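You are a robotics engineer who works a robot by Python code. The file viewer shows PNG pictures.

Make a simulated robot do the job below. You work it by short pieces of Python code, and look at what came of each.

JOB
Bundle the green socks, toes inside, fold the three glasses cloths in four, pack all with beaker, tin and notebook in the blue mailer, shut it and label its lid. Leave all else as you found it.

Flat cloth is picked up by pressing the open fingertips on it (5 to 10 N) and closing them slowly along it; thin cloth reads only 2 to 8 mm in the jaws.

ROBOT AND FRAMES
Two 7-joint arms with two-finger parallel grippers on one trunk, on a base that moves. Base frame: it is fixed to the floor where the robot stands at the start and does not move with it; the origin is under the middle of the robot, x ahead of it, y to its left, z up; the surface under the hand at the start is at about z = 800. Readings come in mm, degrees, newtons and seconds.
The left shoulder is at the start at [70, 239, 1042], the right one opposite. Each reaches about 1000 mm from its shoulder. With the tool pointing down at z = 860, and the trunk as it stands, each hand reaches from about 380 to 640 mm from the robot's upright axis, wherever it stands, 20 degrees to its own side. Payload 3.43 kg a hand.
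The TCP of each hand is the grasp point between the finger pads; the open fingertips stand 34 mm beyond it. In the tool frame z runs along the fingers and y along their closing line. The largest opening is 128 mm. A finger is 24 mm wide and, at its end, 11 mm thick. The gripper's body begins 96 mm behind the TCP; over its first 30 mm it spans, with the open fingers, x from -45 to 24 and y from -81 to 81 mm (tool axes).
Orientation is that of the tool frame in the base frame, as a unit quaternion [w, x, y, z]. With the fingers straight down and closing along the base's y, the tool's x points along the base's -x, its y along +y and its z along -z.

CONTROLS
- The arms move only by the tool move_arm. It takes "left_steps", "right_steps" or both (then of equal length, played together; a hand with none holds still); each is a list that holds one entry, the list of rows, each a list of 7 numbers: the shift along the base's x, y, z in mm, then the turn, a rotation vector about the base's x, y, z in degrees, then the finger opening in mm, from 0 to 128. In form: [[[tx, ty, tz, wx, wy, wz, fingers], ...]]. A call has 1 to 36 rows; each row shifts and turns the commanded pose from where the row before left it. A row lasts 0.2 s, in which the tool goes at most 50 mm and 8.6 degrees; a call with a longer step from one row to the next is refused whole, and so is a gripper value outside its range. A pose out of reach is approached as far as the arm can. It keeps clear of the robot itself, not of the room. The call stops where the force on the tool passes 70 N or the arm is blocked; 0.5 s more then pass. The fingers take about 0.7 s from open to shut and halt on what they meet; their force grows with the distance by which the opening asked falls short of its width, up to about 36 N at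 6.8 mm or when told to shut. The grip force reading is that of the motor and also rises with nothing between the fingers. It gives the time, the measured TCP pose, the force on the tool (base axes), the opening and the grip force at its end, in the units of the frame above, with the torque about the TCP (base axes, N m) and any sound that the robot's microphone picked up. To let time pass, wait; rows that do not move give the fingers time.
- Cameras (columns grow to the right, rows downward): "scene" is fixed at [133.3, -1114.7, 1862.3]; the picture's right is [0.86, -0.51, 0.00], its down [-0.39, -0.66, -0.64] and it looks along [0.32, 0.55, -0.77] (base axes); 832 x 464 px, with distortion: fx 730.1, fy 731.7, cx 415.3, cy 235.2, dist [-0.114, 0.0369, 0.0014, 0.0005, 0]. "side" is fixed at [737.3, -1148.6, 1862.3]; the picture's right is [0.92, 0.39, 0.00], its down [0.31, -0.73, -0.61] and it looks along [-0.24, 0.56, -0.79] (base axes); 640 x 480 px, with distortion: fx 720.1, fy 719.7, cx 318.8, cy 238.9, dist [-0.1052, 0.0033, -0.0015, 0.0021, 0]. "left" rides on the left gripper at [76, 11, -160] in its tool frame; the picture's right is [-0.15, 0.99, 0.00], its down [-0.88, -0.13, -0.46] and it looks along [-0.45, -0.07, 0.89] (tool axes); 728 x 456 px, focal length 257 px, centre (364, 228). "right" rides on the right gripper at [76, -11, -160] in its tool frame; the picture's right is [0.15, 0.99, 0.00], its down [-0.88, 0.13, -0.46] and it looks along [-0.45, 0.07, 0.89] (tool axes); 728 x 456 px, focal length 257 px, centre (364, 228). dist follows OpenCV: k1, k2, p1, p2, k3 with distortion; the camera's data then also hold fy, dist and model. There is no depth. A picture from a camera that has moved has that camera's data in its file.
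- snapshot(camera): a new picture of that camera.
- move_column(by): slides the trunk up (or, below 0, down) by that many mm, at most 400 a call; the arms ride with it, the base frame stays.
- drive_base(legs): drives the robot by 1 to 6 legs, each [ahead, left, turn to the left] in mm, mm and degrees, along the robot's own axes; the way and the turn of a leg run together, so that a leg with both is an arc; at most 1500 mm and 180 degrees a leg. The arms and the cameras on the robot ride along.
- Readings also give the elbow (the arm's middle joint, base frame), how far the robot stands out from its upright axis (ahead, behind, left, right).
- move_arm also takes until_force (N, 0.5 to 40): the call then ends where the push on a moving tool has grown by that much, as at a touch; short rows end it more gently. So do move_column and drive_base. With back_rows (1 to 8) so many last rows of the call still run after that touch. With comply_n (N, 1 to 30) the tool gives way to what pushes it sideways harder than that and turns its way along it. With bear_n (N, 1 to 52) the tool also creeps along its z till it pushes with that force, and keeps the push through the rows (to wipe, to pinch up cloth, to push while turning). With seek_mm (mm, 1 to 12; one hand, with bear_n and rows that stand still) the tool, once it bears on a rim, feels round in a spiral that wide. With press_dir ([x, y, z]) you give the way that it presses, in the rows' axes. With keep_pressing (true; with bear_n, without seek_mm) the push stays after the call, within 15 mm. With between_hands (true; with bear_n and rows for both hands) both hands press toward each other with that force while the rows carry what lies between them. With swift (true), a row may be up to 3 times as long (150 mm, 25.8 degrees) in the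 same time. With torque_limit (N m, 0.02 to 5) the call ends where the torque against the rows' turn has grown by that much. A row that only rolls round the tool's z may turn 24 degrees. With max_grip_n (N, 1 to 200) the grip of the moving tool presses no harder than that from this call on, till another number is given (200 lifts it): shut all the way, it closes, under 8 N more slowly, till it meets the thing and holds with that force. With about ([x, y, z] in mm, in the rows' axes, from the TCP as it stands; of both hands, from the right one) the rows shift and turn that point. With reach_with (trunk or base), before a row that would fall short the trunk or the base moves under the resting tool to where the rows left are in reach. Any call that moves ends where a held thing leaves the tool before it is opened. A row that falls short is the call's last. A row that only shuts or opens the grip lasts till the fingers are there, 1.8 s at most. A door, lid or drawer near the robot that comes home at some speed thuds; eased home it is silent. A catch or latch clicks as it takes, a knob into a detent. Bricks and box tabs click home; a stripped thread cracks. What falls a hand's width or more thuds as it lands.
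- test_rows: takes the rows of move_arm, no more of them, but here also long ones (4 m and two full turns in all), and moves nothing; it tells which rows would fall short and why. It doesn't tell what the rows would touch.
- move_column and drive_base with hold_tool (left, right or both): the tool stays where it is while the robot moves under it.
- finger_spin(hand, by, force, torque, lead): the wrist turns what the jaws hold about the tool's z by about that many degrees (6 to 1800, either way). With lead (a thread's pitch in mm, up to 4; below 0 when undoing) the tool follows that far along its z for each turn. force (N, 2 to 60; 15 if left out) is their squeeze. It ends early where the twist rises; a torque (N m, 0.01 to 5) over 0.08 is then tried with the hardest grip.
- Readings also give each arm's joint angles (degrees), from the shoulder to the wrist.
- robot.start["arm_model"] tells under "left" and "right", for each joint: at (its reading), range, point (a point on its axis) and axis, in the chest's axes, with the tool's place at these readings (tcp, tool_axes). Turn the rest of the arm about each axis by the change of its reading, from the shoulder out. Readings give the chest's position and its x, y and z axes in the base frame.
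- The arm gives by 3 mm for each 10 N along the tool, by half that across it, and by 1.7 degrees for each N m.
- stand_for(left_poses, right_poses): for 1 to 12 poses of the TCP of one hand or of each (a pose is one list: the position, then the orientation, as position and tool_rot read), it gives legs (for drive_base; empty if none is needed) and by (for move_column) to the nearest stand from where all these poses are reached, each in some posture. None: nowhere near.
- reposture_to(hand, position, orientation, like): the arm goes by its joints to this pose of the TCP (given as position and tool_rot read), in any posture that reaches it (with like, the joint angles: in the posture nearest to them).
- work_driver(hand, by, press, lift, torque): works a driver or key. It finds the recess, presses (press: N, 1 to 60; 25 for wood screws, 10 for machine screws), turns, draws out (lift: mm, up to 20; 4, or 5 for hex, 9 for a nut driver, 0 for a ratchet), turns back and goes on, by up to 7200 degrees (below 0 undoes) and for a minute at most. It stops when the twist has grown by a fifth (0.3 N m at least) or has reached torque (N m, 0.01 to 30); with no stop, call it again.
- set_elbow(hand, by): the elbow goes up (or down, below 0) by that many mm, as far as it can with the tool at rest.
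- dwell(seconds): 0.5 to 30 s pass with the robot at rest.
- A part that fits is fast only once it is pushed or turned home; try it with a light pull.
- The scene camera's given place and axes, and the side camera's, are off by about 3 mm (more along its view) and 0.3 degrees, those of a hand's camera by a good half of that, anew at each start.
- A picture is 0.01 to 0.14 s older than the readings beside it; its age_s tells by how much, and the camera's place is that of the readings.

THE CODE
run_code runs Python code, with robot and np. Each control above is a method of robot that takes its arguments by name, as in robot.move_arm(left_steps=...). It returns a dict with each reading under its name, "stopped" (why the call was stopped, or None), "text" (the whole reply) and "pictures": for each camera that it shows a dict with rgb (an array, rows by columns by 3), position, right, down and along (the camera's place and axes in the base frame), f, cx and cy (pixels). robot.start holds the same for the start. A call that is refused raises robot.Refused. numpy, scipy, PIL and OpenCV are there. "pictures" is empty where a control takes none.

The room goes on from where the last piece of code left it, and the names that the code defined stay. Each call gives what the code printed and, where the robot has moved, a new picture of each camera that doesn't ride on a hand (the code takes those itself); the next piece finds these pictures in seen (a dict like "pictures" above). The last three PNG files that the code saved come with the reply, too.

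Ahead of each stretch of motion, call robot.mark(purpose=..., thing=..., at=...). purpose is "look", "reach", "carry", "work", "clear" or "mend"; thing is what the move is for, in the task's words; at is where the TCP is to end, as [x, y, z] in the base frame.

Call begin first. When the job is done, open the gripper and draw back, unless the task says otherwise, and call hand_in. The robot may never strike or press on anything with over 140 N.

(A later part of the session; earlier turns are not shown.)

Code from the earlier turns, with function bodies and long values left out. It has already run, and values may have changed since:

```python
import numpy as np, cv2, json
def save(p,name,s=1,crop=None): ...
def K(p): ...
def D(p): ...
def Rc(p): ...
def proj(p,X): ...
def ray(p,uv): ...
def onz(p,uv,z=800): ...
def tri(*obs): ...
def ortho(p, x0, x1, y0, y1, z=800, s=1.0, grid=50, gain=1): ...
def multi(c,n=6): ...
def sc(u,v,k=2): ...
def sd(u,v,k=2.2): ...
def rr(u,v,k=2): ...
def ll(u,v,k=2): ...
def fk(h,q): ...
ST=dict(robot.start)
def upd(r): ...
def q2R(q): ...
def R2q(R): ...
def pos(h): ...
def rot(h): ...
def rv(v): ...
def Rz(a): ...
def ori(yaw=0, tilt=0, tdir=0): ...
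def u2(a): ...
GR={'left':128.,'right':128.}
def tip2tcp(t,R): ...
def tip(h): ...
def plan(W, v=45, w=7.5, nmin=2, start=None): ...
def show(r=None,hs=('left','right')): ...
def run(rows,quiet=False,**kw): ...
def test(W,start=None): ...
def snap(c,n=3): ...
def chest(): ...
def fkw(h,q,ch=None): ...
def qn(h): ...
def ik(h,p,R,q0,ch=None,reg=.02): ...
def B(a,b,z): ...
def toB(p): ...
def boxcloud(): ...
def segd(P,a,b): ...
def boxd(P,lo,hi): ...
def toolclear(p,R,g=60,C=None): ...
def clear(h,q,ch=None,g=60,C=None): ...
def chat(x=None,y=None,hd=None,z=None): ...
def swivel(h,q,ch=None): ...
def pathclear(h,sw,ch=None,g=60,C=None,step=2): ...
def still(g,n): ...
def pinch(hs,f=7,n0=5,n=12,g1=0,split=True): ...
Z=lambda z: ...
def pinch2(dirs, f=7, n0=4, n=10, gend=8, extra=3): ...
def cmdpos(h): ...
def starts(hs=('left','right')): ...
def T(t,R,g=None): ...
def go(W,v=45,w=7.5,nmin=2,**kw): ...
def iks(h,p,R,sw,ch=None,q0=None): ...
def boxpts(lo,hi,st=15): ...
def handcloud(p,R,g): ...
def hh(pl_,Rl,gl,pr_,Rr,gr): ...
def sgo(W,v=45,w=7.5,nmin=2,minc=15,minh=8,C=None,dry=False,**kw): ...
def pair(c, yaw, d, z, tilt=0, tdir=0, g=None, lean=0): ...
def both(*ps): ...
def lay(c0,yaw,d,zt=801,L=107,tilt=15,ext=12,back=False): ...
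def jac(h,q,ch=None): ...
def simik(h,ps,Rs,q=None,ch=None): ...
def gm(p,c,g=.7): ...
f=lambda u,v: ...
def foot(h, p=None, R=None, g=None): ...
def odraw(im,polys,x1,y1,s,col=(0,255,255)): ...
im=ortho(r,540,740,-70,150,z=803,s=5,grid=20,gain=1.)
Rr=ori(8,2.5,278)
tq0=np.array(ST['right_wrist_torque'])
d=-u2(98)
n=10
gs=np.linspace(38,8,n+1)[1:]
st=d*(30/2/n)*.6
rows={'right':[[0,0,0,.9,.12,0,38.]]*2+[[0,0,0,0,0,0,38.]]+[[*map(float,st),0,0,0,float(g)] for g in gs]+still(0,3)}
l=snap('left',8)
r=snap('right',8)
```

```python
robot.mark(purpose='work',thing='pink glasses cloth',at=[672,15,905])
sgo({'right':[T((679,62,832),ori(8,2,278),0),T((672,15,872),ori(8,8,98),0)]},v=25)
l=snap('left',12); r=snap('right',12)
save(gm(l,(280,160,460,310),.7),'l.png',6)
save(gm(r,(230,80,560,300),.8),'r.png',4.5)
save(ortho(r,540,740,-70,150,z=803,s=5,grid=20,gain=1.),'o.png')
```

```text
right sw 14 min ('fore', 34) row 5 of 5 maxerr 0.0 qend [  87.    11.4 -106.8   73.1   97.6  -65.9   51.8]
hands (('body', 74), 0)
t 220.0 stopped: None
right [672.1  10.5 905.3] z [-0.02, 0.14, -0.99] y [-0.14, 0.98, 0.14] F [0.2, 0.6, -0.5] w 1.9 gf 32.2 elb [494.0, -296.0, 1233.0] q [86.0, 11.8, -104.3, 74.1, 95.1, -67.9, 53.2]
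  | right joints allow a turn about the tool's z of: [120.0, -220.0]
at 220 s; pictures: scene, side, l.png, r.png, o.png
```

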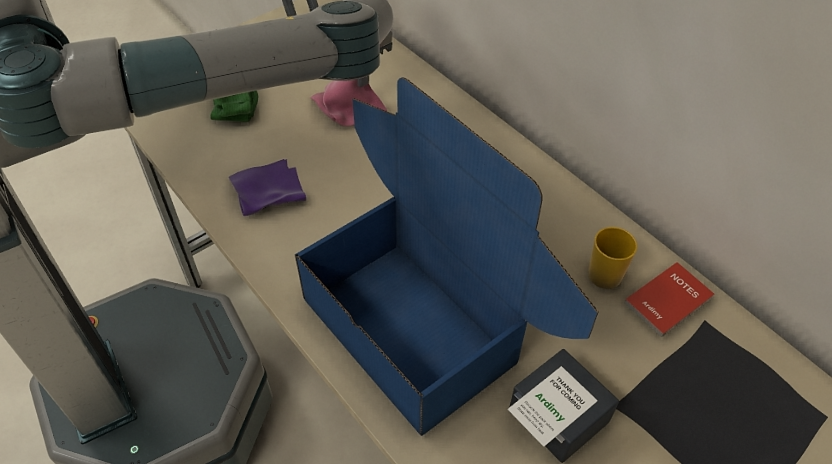

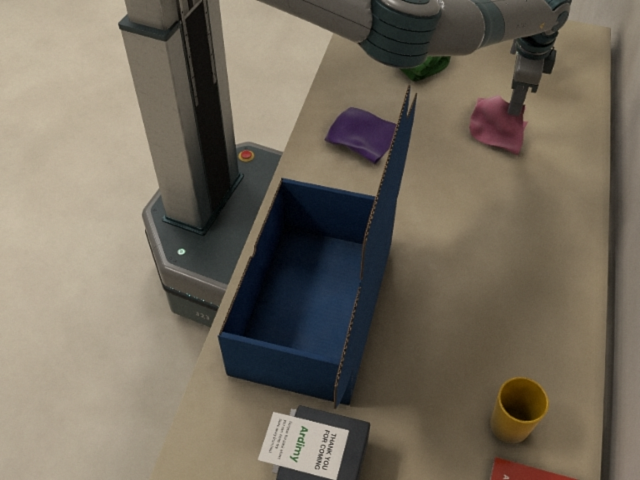

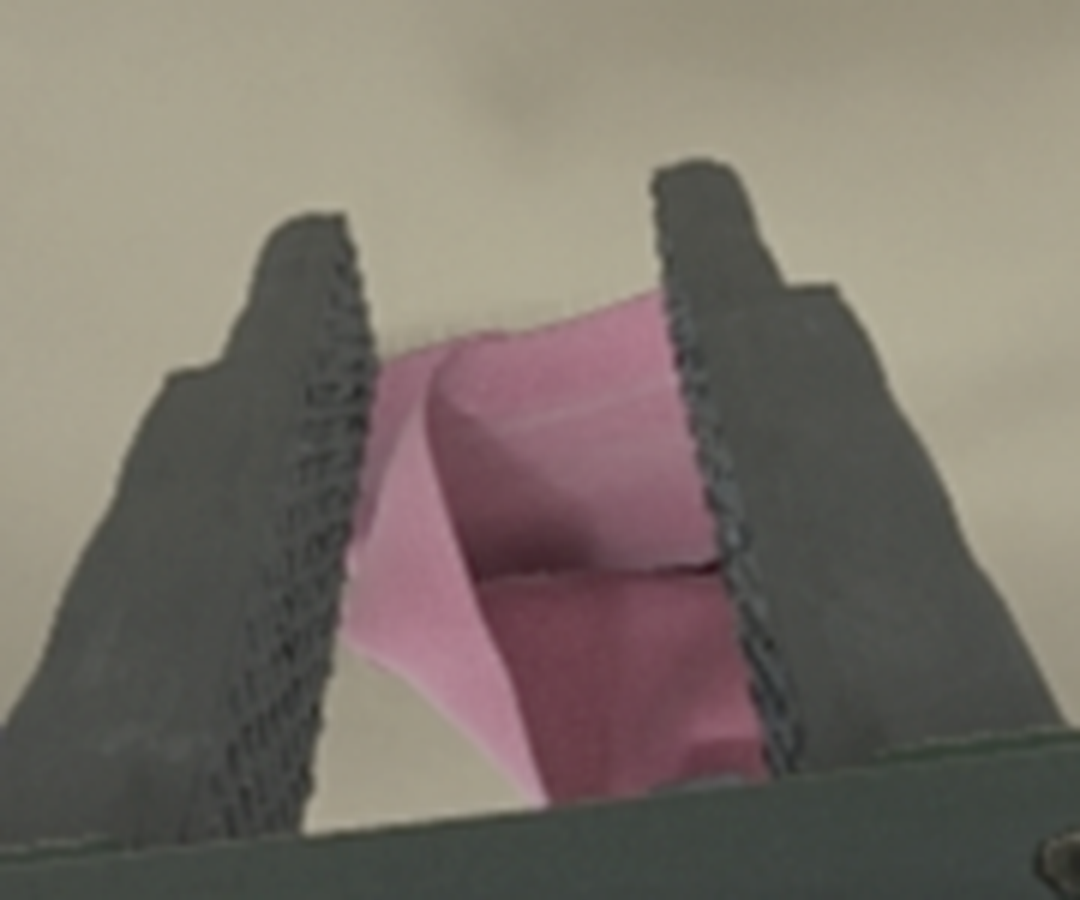

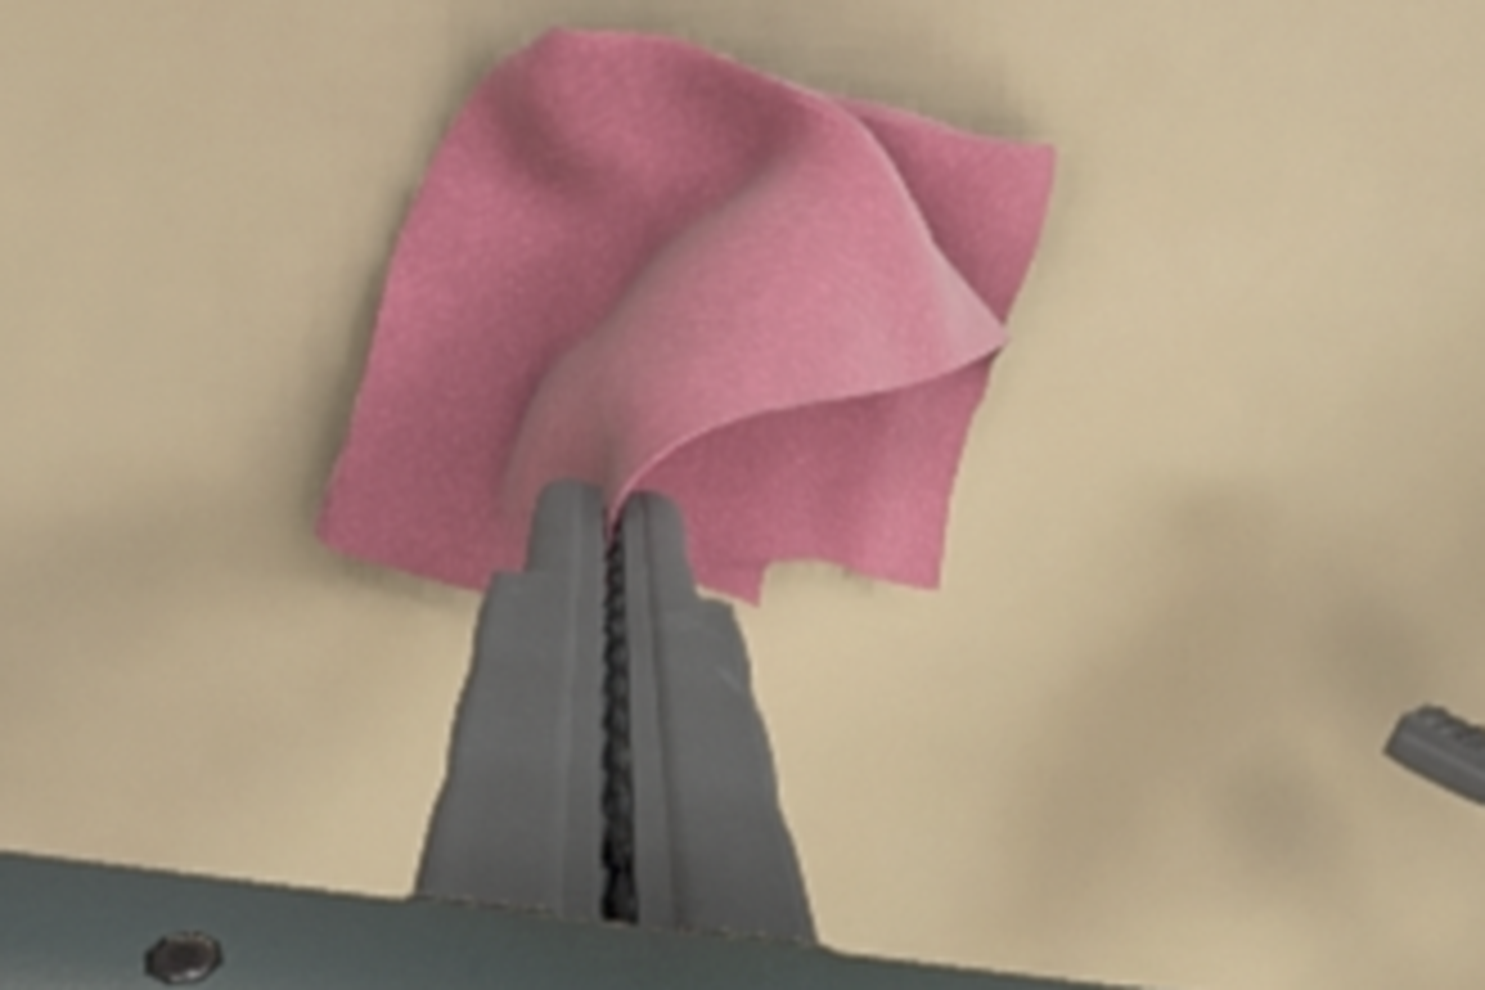

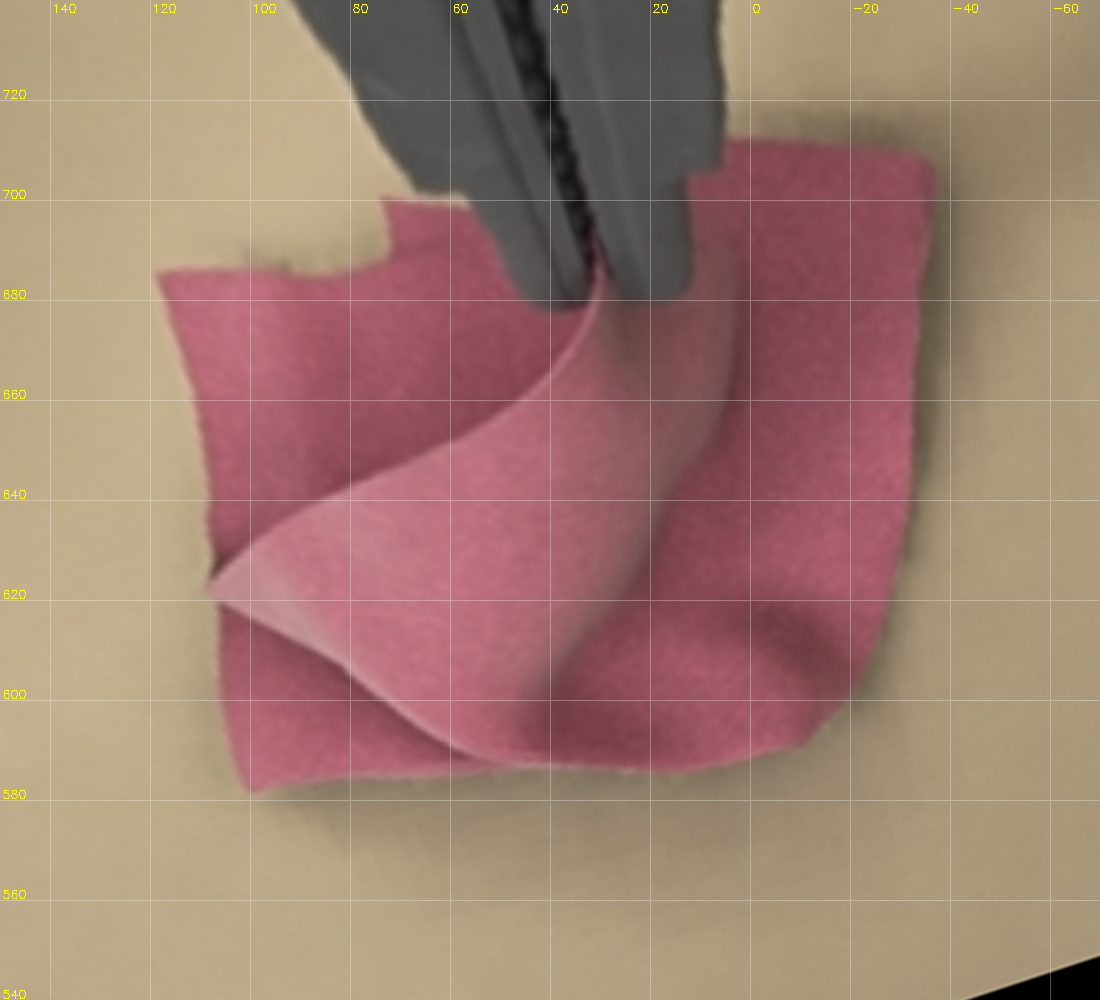

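```python
l=snap('left',30); r=snap('right',30)
def enh(p,c,s=8,lo=2,hi=98):
    a=np.asarray(p['rgb'],float)[c[1]:c[3],c[0]:c[2]]
    m=(a[...,0]>a[...,1]*1.3)
    g=a.mean(2);l_,h_=np.percentile(g[m],[lo,hi])
    g=cv2.resize(g,None,fx=s,fy=s,interpolation=cv2.INTER_CUBIC)
    g=g+1.2*(g-cv2.GaussianBlur(g,(0,0),s*1.5))
    return np.repeat(np.clip((g-l_+8)/(h_-l_+16)*255,0,255)[...,None],3,2)
save(enh(l,(330,200,420,300),11),'l.png')
save(enh(r,(340,90,480,230),8),'r.png')
b=snap('side',20);save(gm(b,(455,85,545,165),.7),'b.png',11)
```

```text
at 220 s; pictures: l.png, r.png, b.png
```

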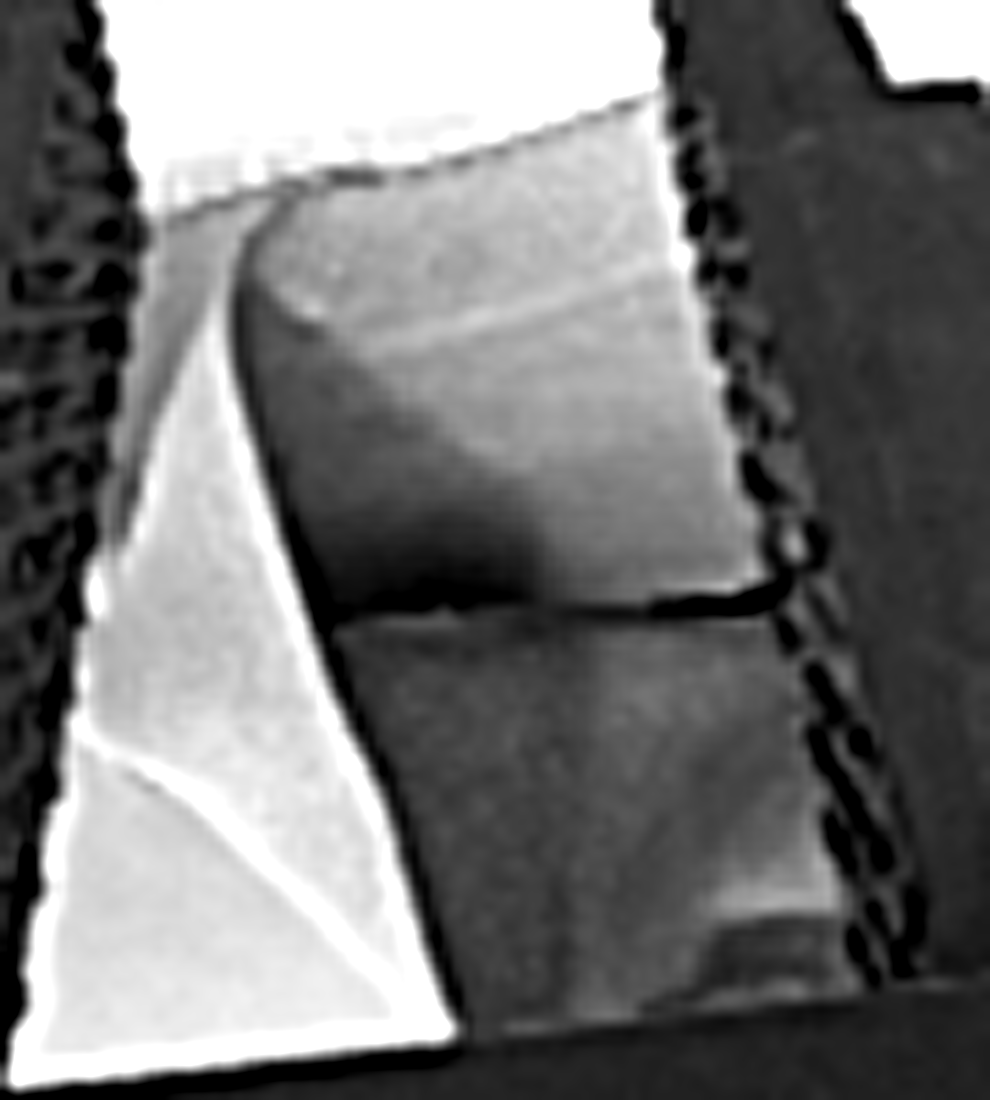

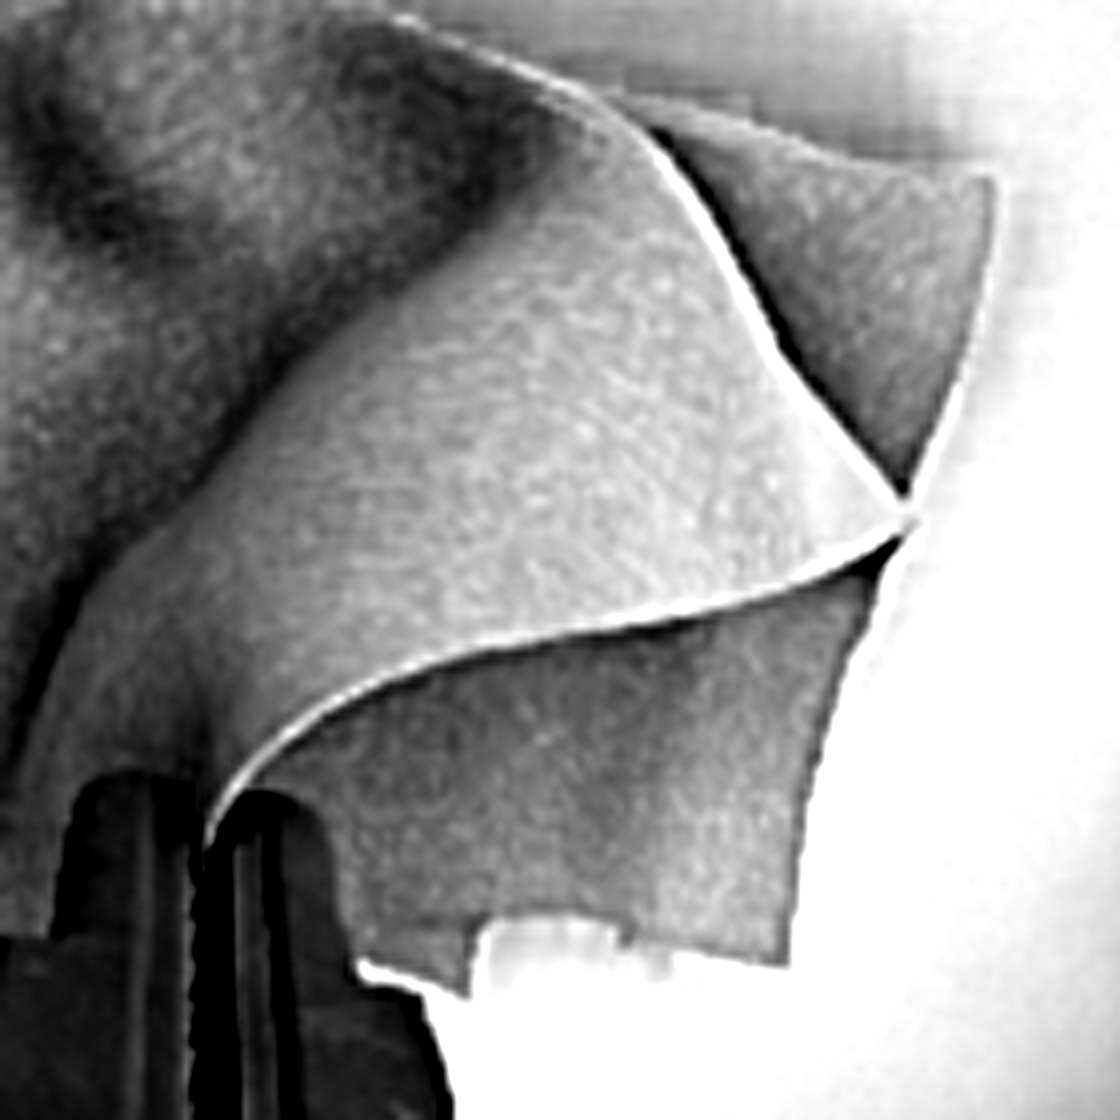

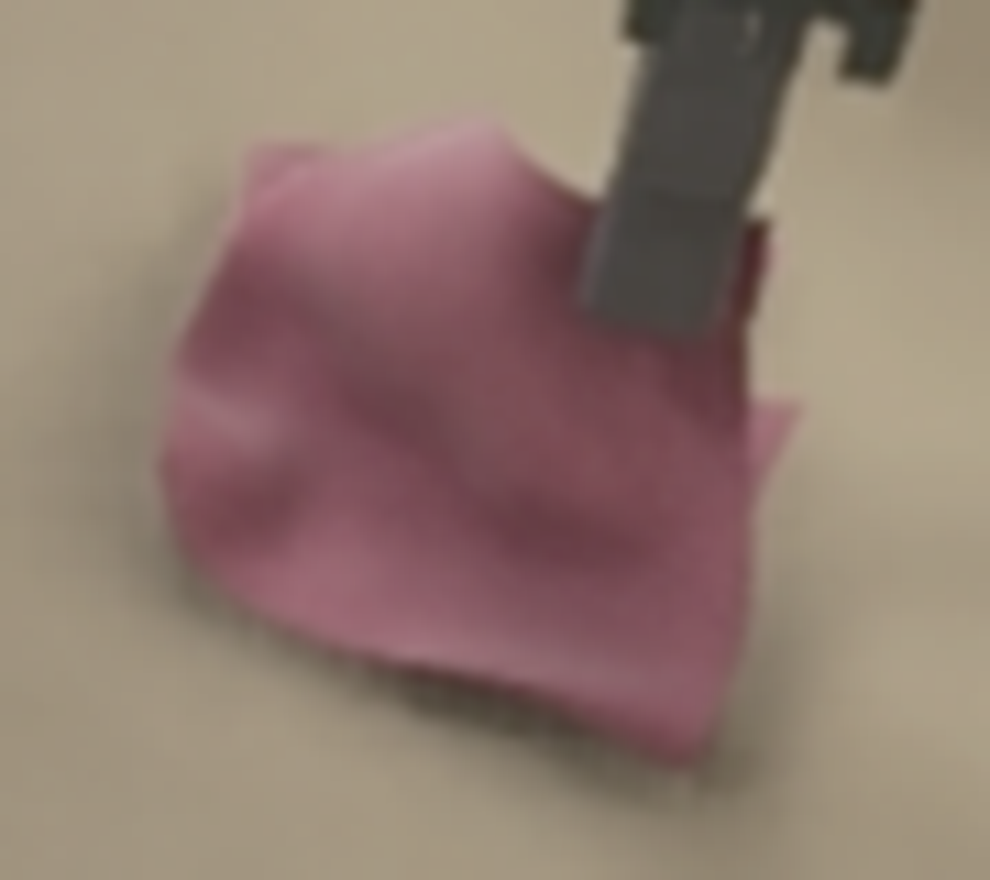

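```python
robot.mark(purpose='mend',thing='pink glasses cloth',at=[675,86,840])
Rr=ori(8,2,278)
sgo({'right':[T((677,52,842),ori(8,0),0),T((677,73,810),Rr,0)]},v=25,quiet=True)
r=run({'right':[[-.5,4,0,0,0,0,14.],[-.5,4,0,0,0,0,26.],[-.5,3,-1,0,0,0,38.],[0,0,-2,0,0,0,38.]]})
l=snap('left',12); r=snap('right',12)
save(gm(l,(280,160,460,310),.7),'l.png',6)
save(gm(r,(230,80,560,300),.8),'r.png',4.5)
save(odraw(ortho(r,540,740,-70,150,z=803,s=5,grid=20,gain=1.),foot('right'),740,150,5),'o.png')
```

```text
right sw 11 min ('upper', 28) row 0 of 5 maxerr 0.0 qend [  80.2   -3.5 -106.8   55.6   89.7  -72.5   52.8]
hands (('body', 75), 5)
t 222.6 stopped: None
right [675.7  84.  840.7] z [0.0, -0.04, -1.0] y [-0.14, 0.99, -0.04] F [0.4, 0.1, 0.4] w 37.8 gf 0.1 elb [487.0, -170.0, 1195.0] q [81.1, -5.2, -109.4, 54.8, 91.9, -71.3, 53.5]
  | right joints allow a turn about the tool's z of: [120.0, -220.0]
at 223 s; pictures: scene, side, l.png, r.png, o.png
```

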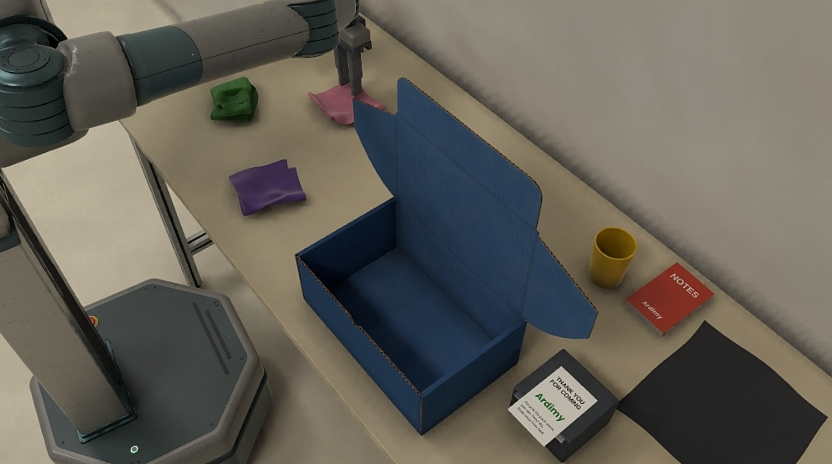

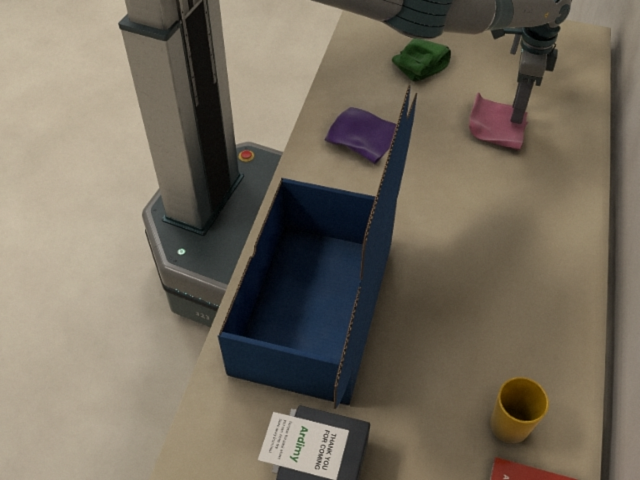

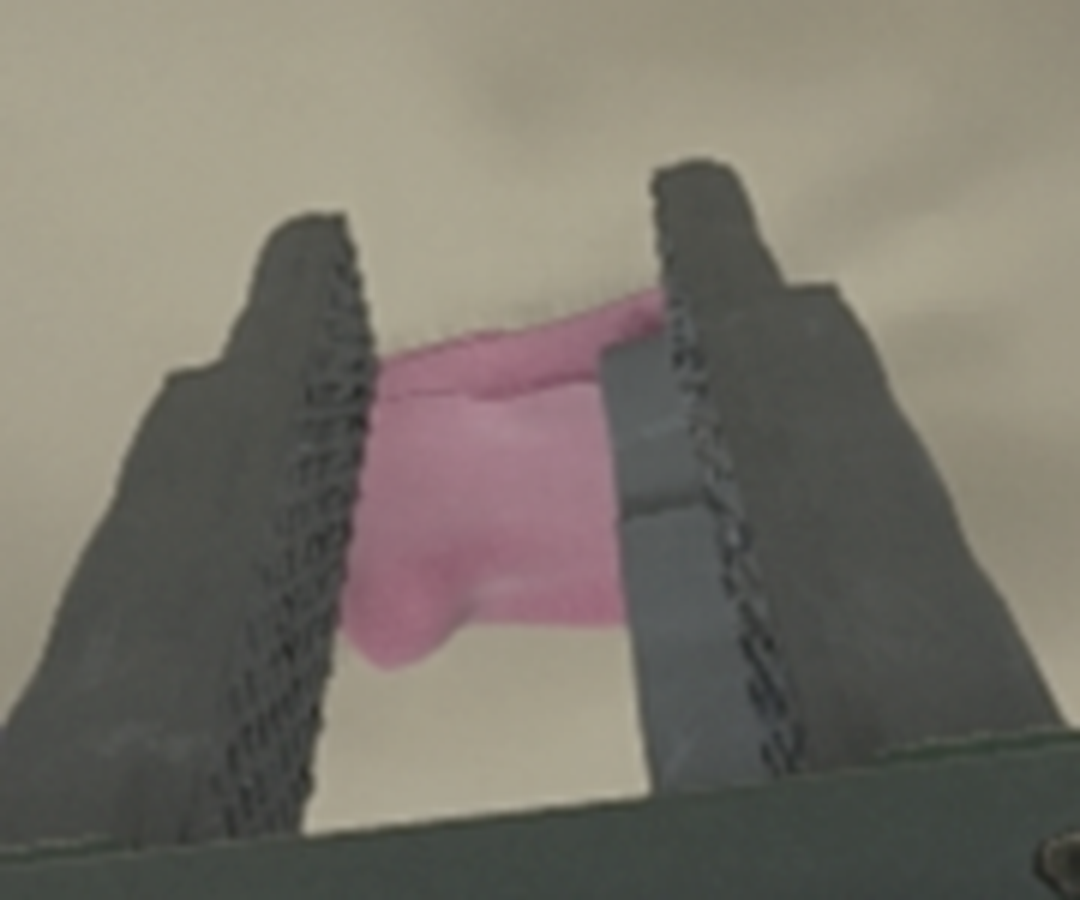

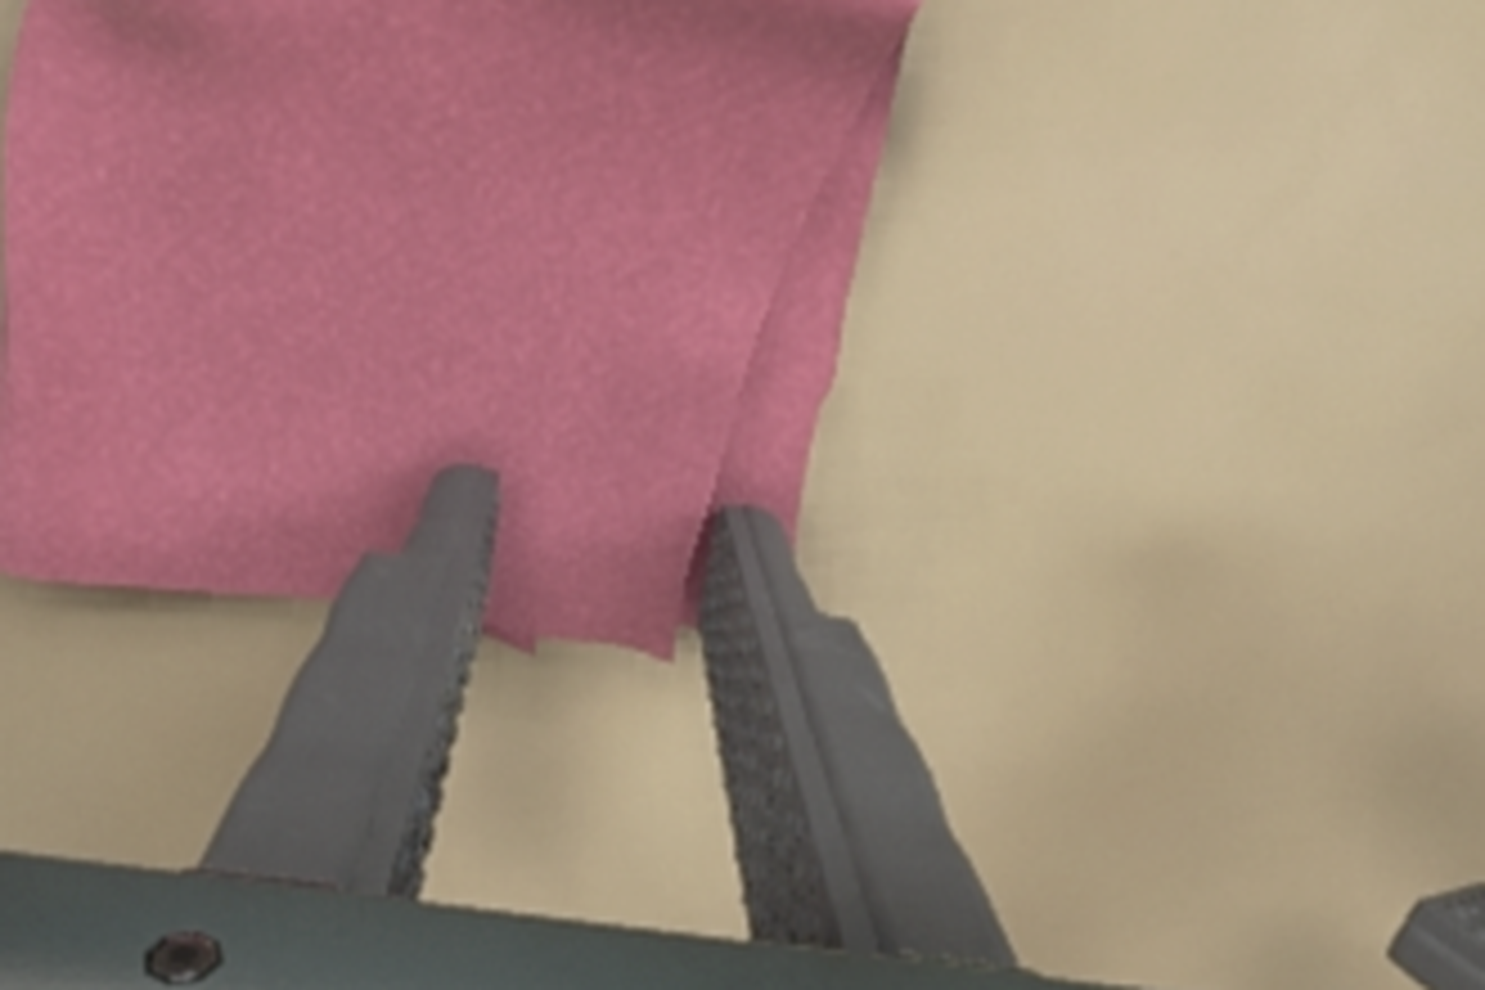

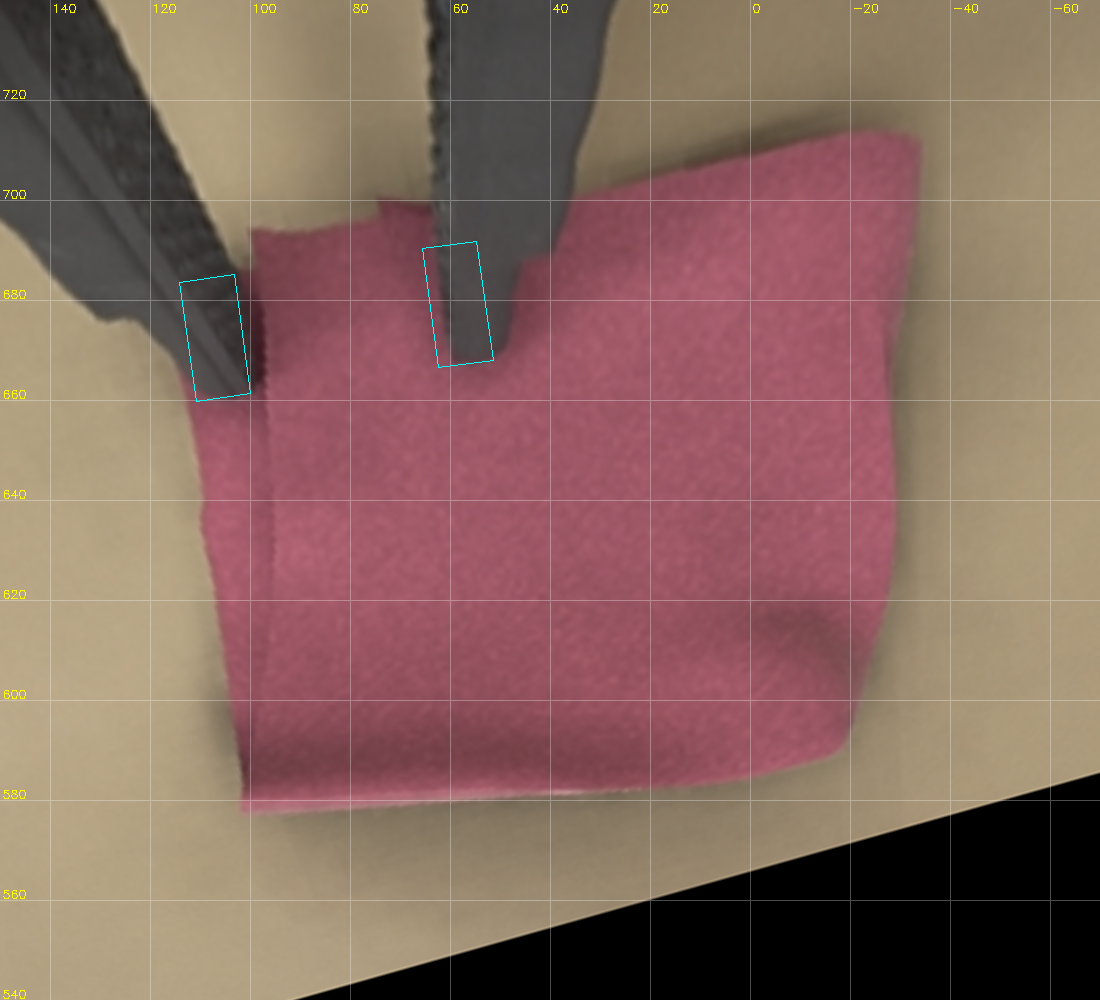

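```python
robot.mark(purpose='mend',thing='pink glasses cloth',at=[678,72,836])
d=-u2(98);n=10;gs=np.linspace(38,8,n+1)[1:];st=d*(30/2/n)*.9
ax=-u2(8)*.35
st=st-np.cross(np.radians(ax),[0,0,-34.])*np.array([1,1,0])
rows={'right':[[0,1,-3.,0,0,0,38.]]+still(38,4)+[[*map(float,st),*map(float,ax),float(g)] for g in gs]+still(0,3)}
r=run(rows,bear_n=9)
if r['stopped'] and 'left the tool' in r['stopped']: r=run({'right':still(0,3)})
print(ST['right_wrist_torque'],tip('right'))
l=snap('left',8); r=snap('right',8)
save(gm(l,(280,160,460,310),.7),'l.png',6)
save(gm(r,(230,100,520,300),.7),'r.png',5)
```

```text
t 226.5 stopped: None
right [677.2  75.7 836.3] z [0.02, -0.09, -1.0] y [-0.14, 0.99, -0.09] F [0.7, 1.8, 8.8] w 2.7 gf 36.2 elb [485.0, -163.0, 1192.0] q [80.8, -6.2, -110.3, 53.4, 90.4, -73.1, 53.7]
  | left_mean force: [0.02, -0.69, -0.49]
  | right_mean force: [0.76, 1.85, 8.99]
  | right joints allow a turn about the tool's z of: [120.0, -220.0]
[-0.01, 0.1, -0.01] [677.8  72.5 802.5]
at 227 s; pictures: scene, side, l.png, r.png
```

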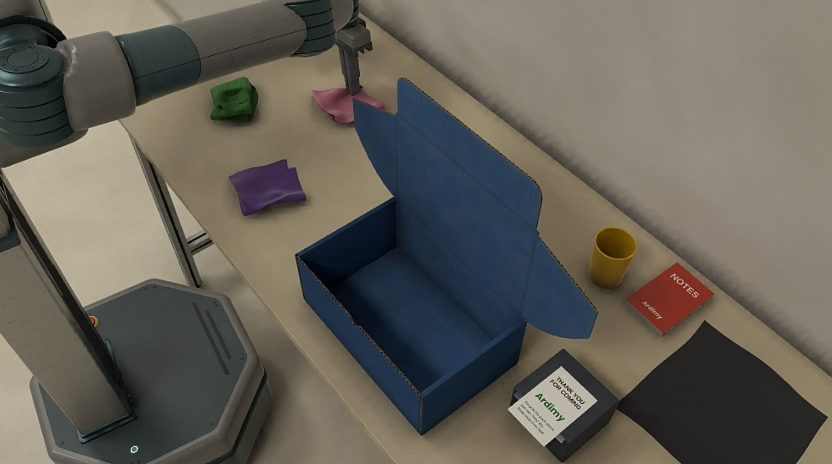

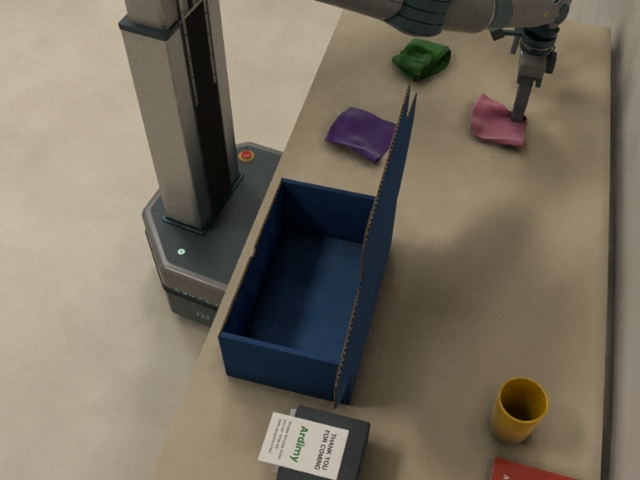

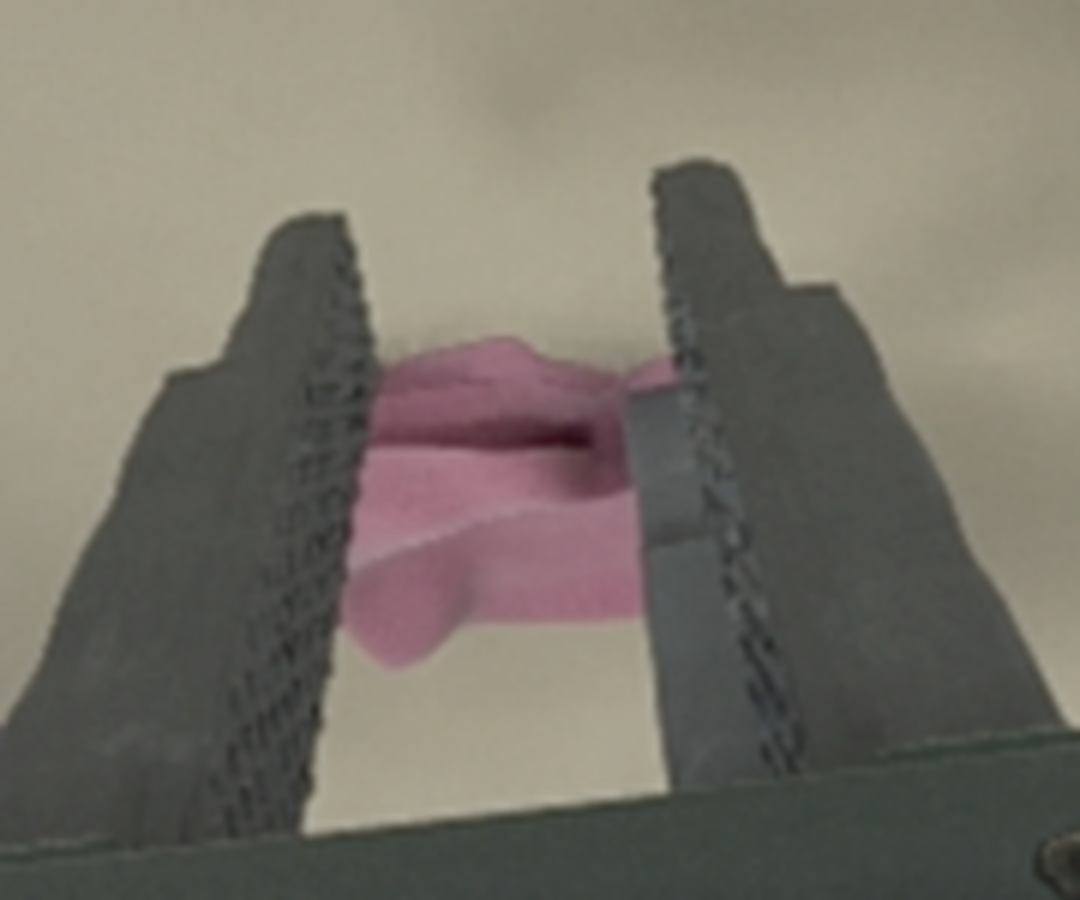

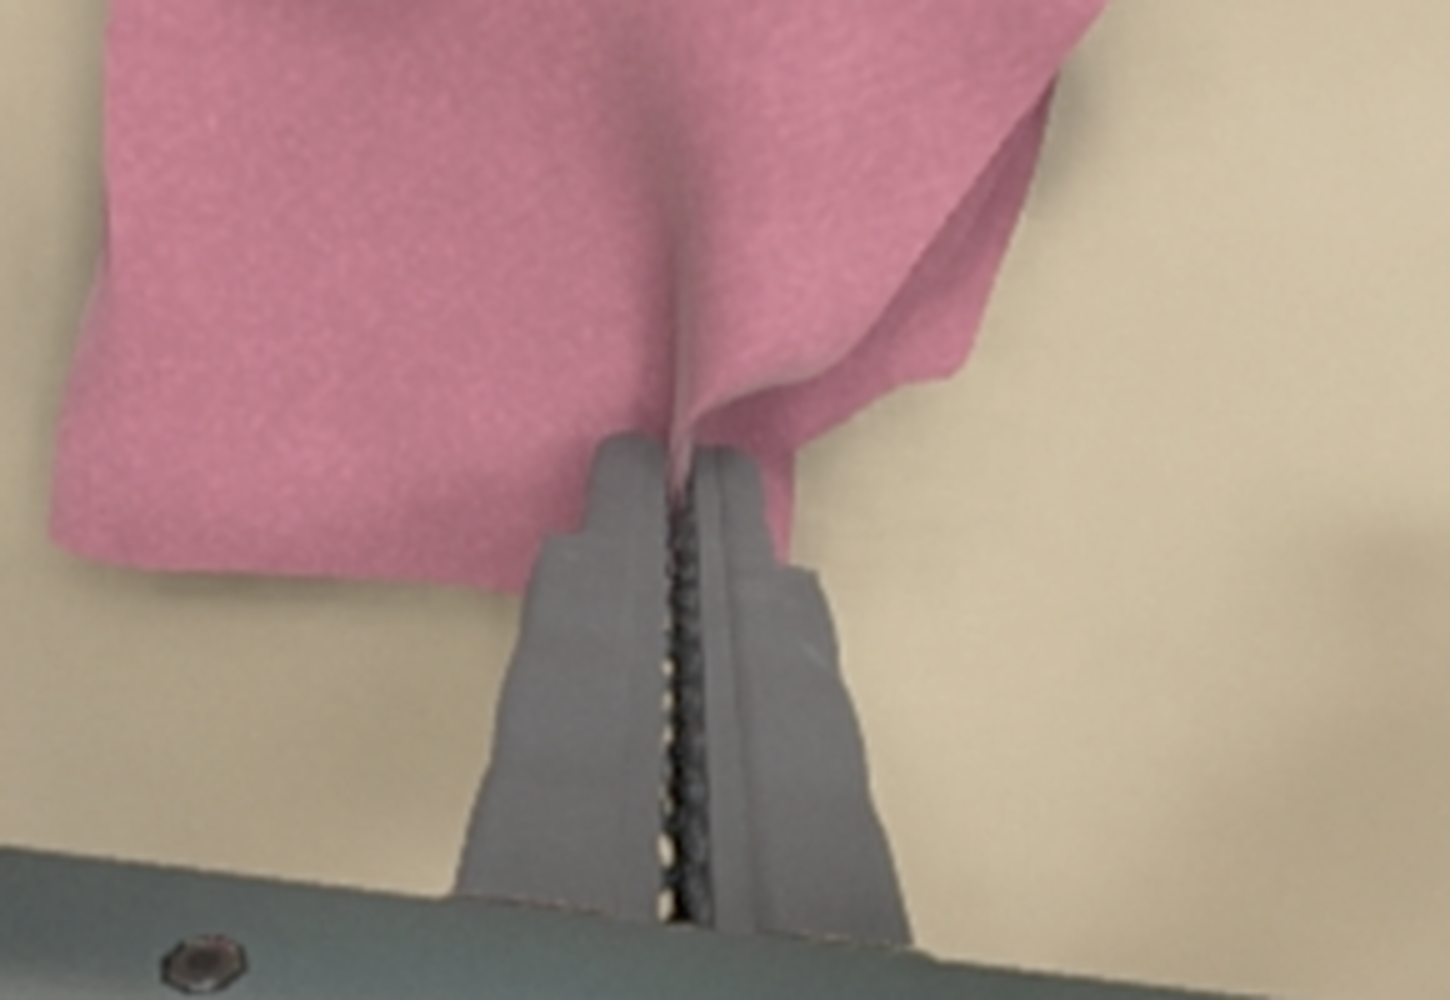

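```python
robot.mark(purpose='mend',thing='pink glasses cloth',at=[678,-5,925])
sgo({'right':[T((679,60,842),ori(8,2,278),0),T((678,0,892),ori(8,12,98),0)]},v=25)
l=snap('left',16); r=snap('right',16)
save(gm(l,(280,160,460,310),.7),'l.png',6)
save(gm(r,(230,80,560,300),.8),'r.png',4.5)
save(ortho(r,540,740,-70,150,z=803,s=5,grid=20,gain=1.),'o.png')
```

```text
right sw 14 min ('fore', 24) row 7 of 7 maxerr 0.0 qend [  88.9   15.  -107.1   74.6  102.1  -63.6   48.1]
hands (('body', 60), 0)
t 228.3 stopped: None
right [678.8  -8.2 924.6] z [-0.03, 0.21, -0.98] y [-0.14, 0.97, 0.21] F [0.3, 0.8, -0.4] w 2.5 gf 35.9 elb [489.0, -326.0, 1232.0] q [85.8, 15.9, -100.7, 75.6, 96.8, -68.1, 49.7]
  | right joints allow a turn about the tool's z of: [120.0, -220.0]
at 229 s; pictures: scene, side, l.png, r.png, o.png
```

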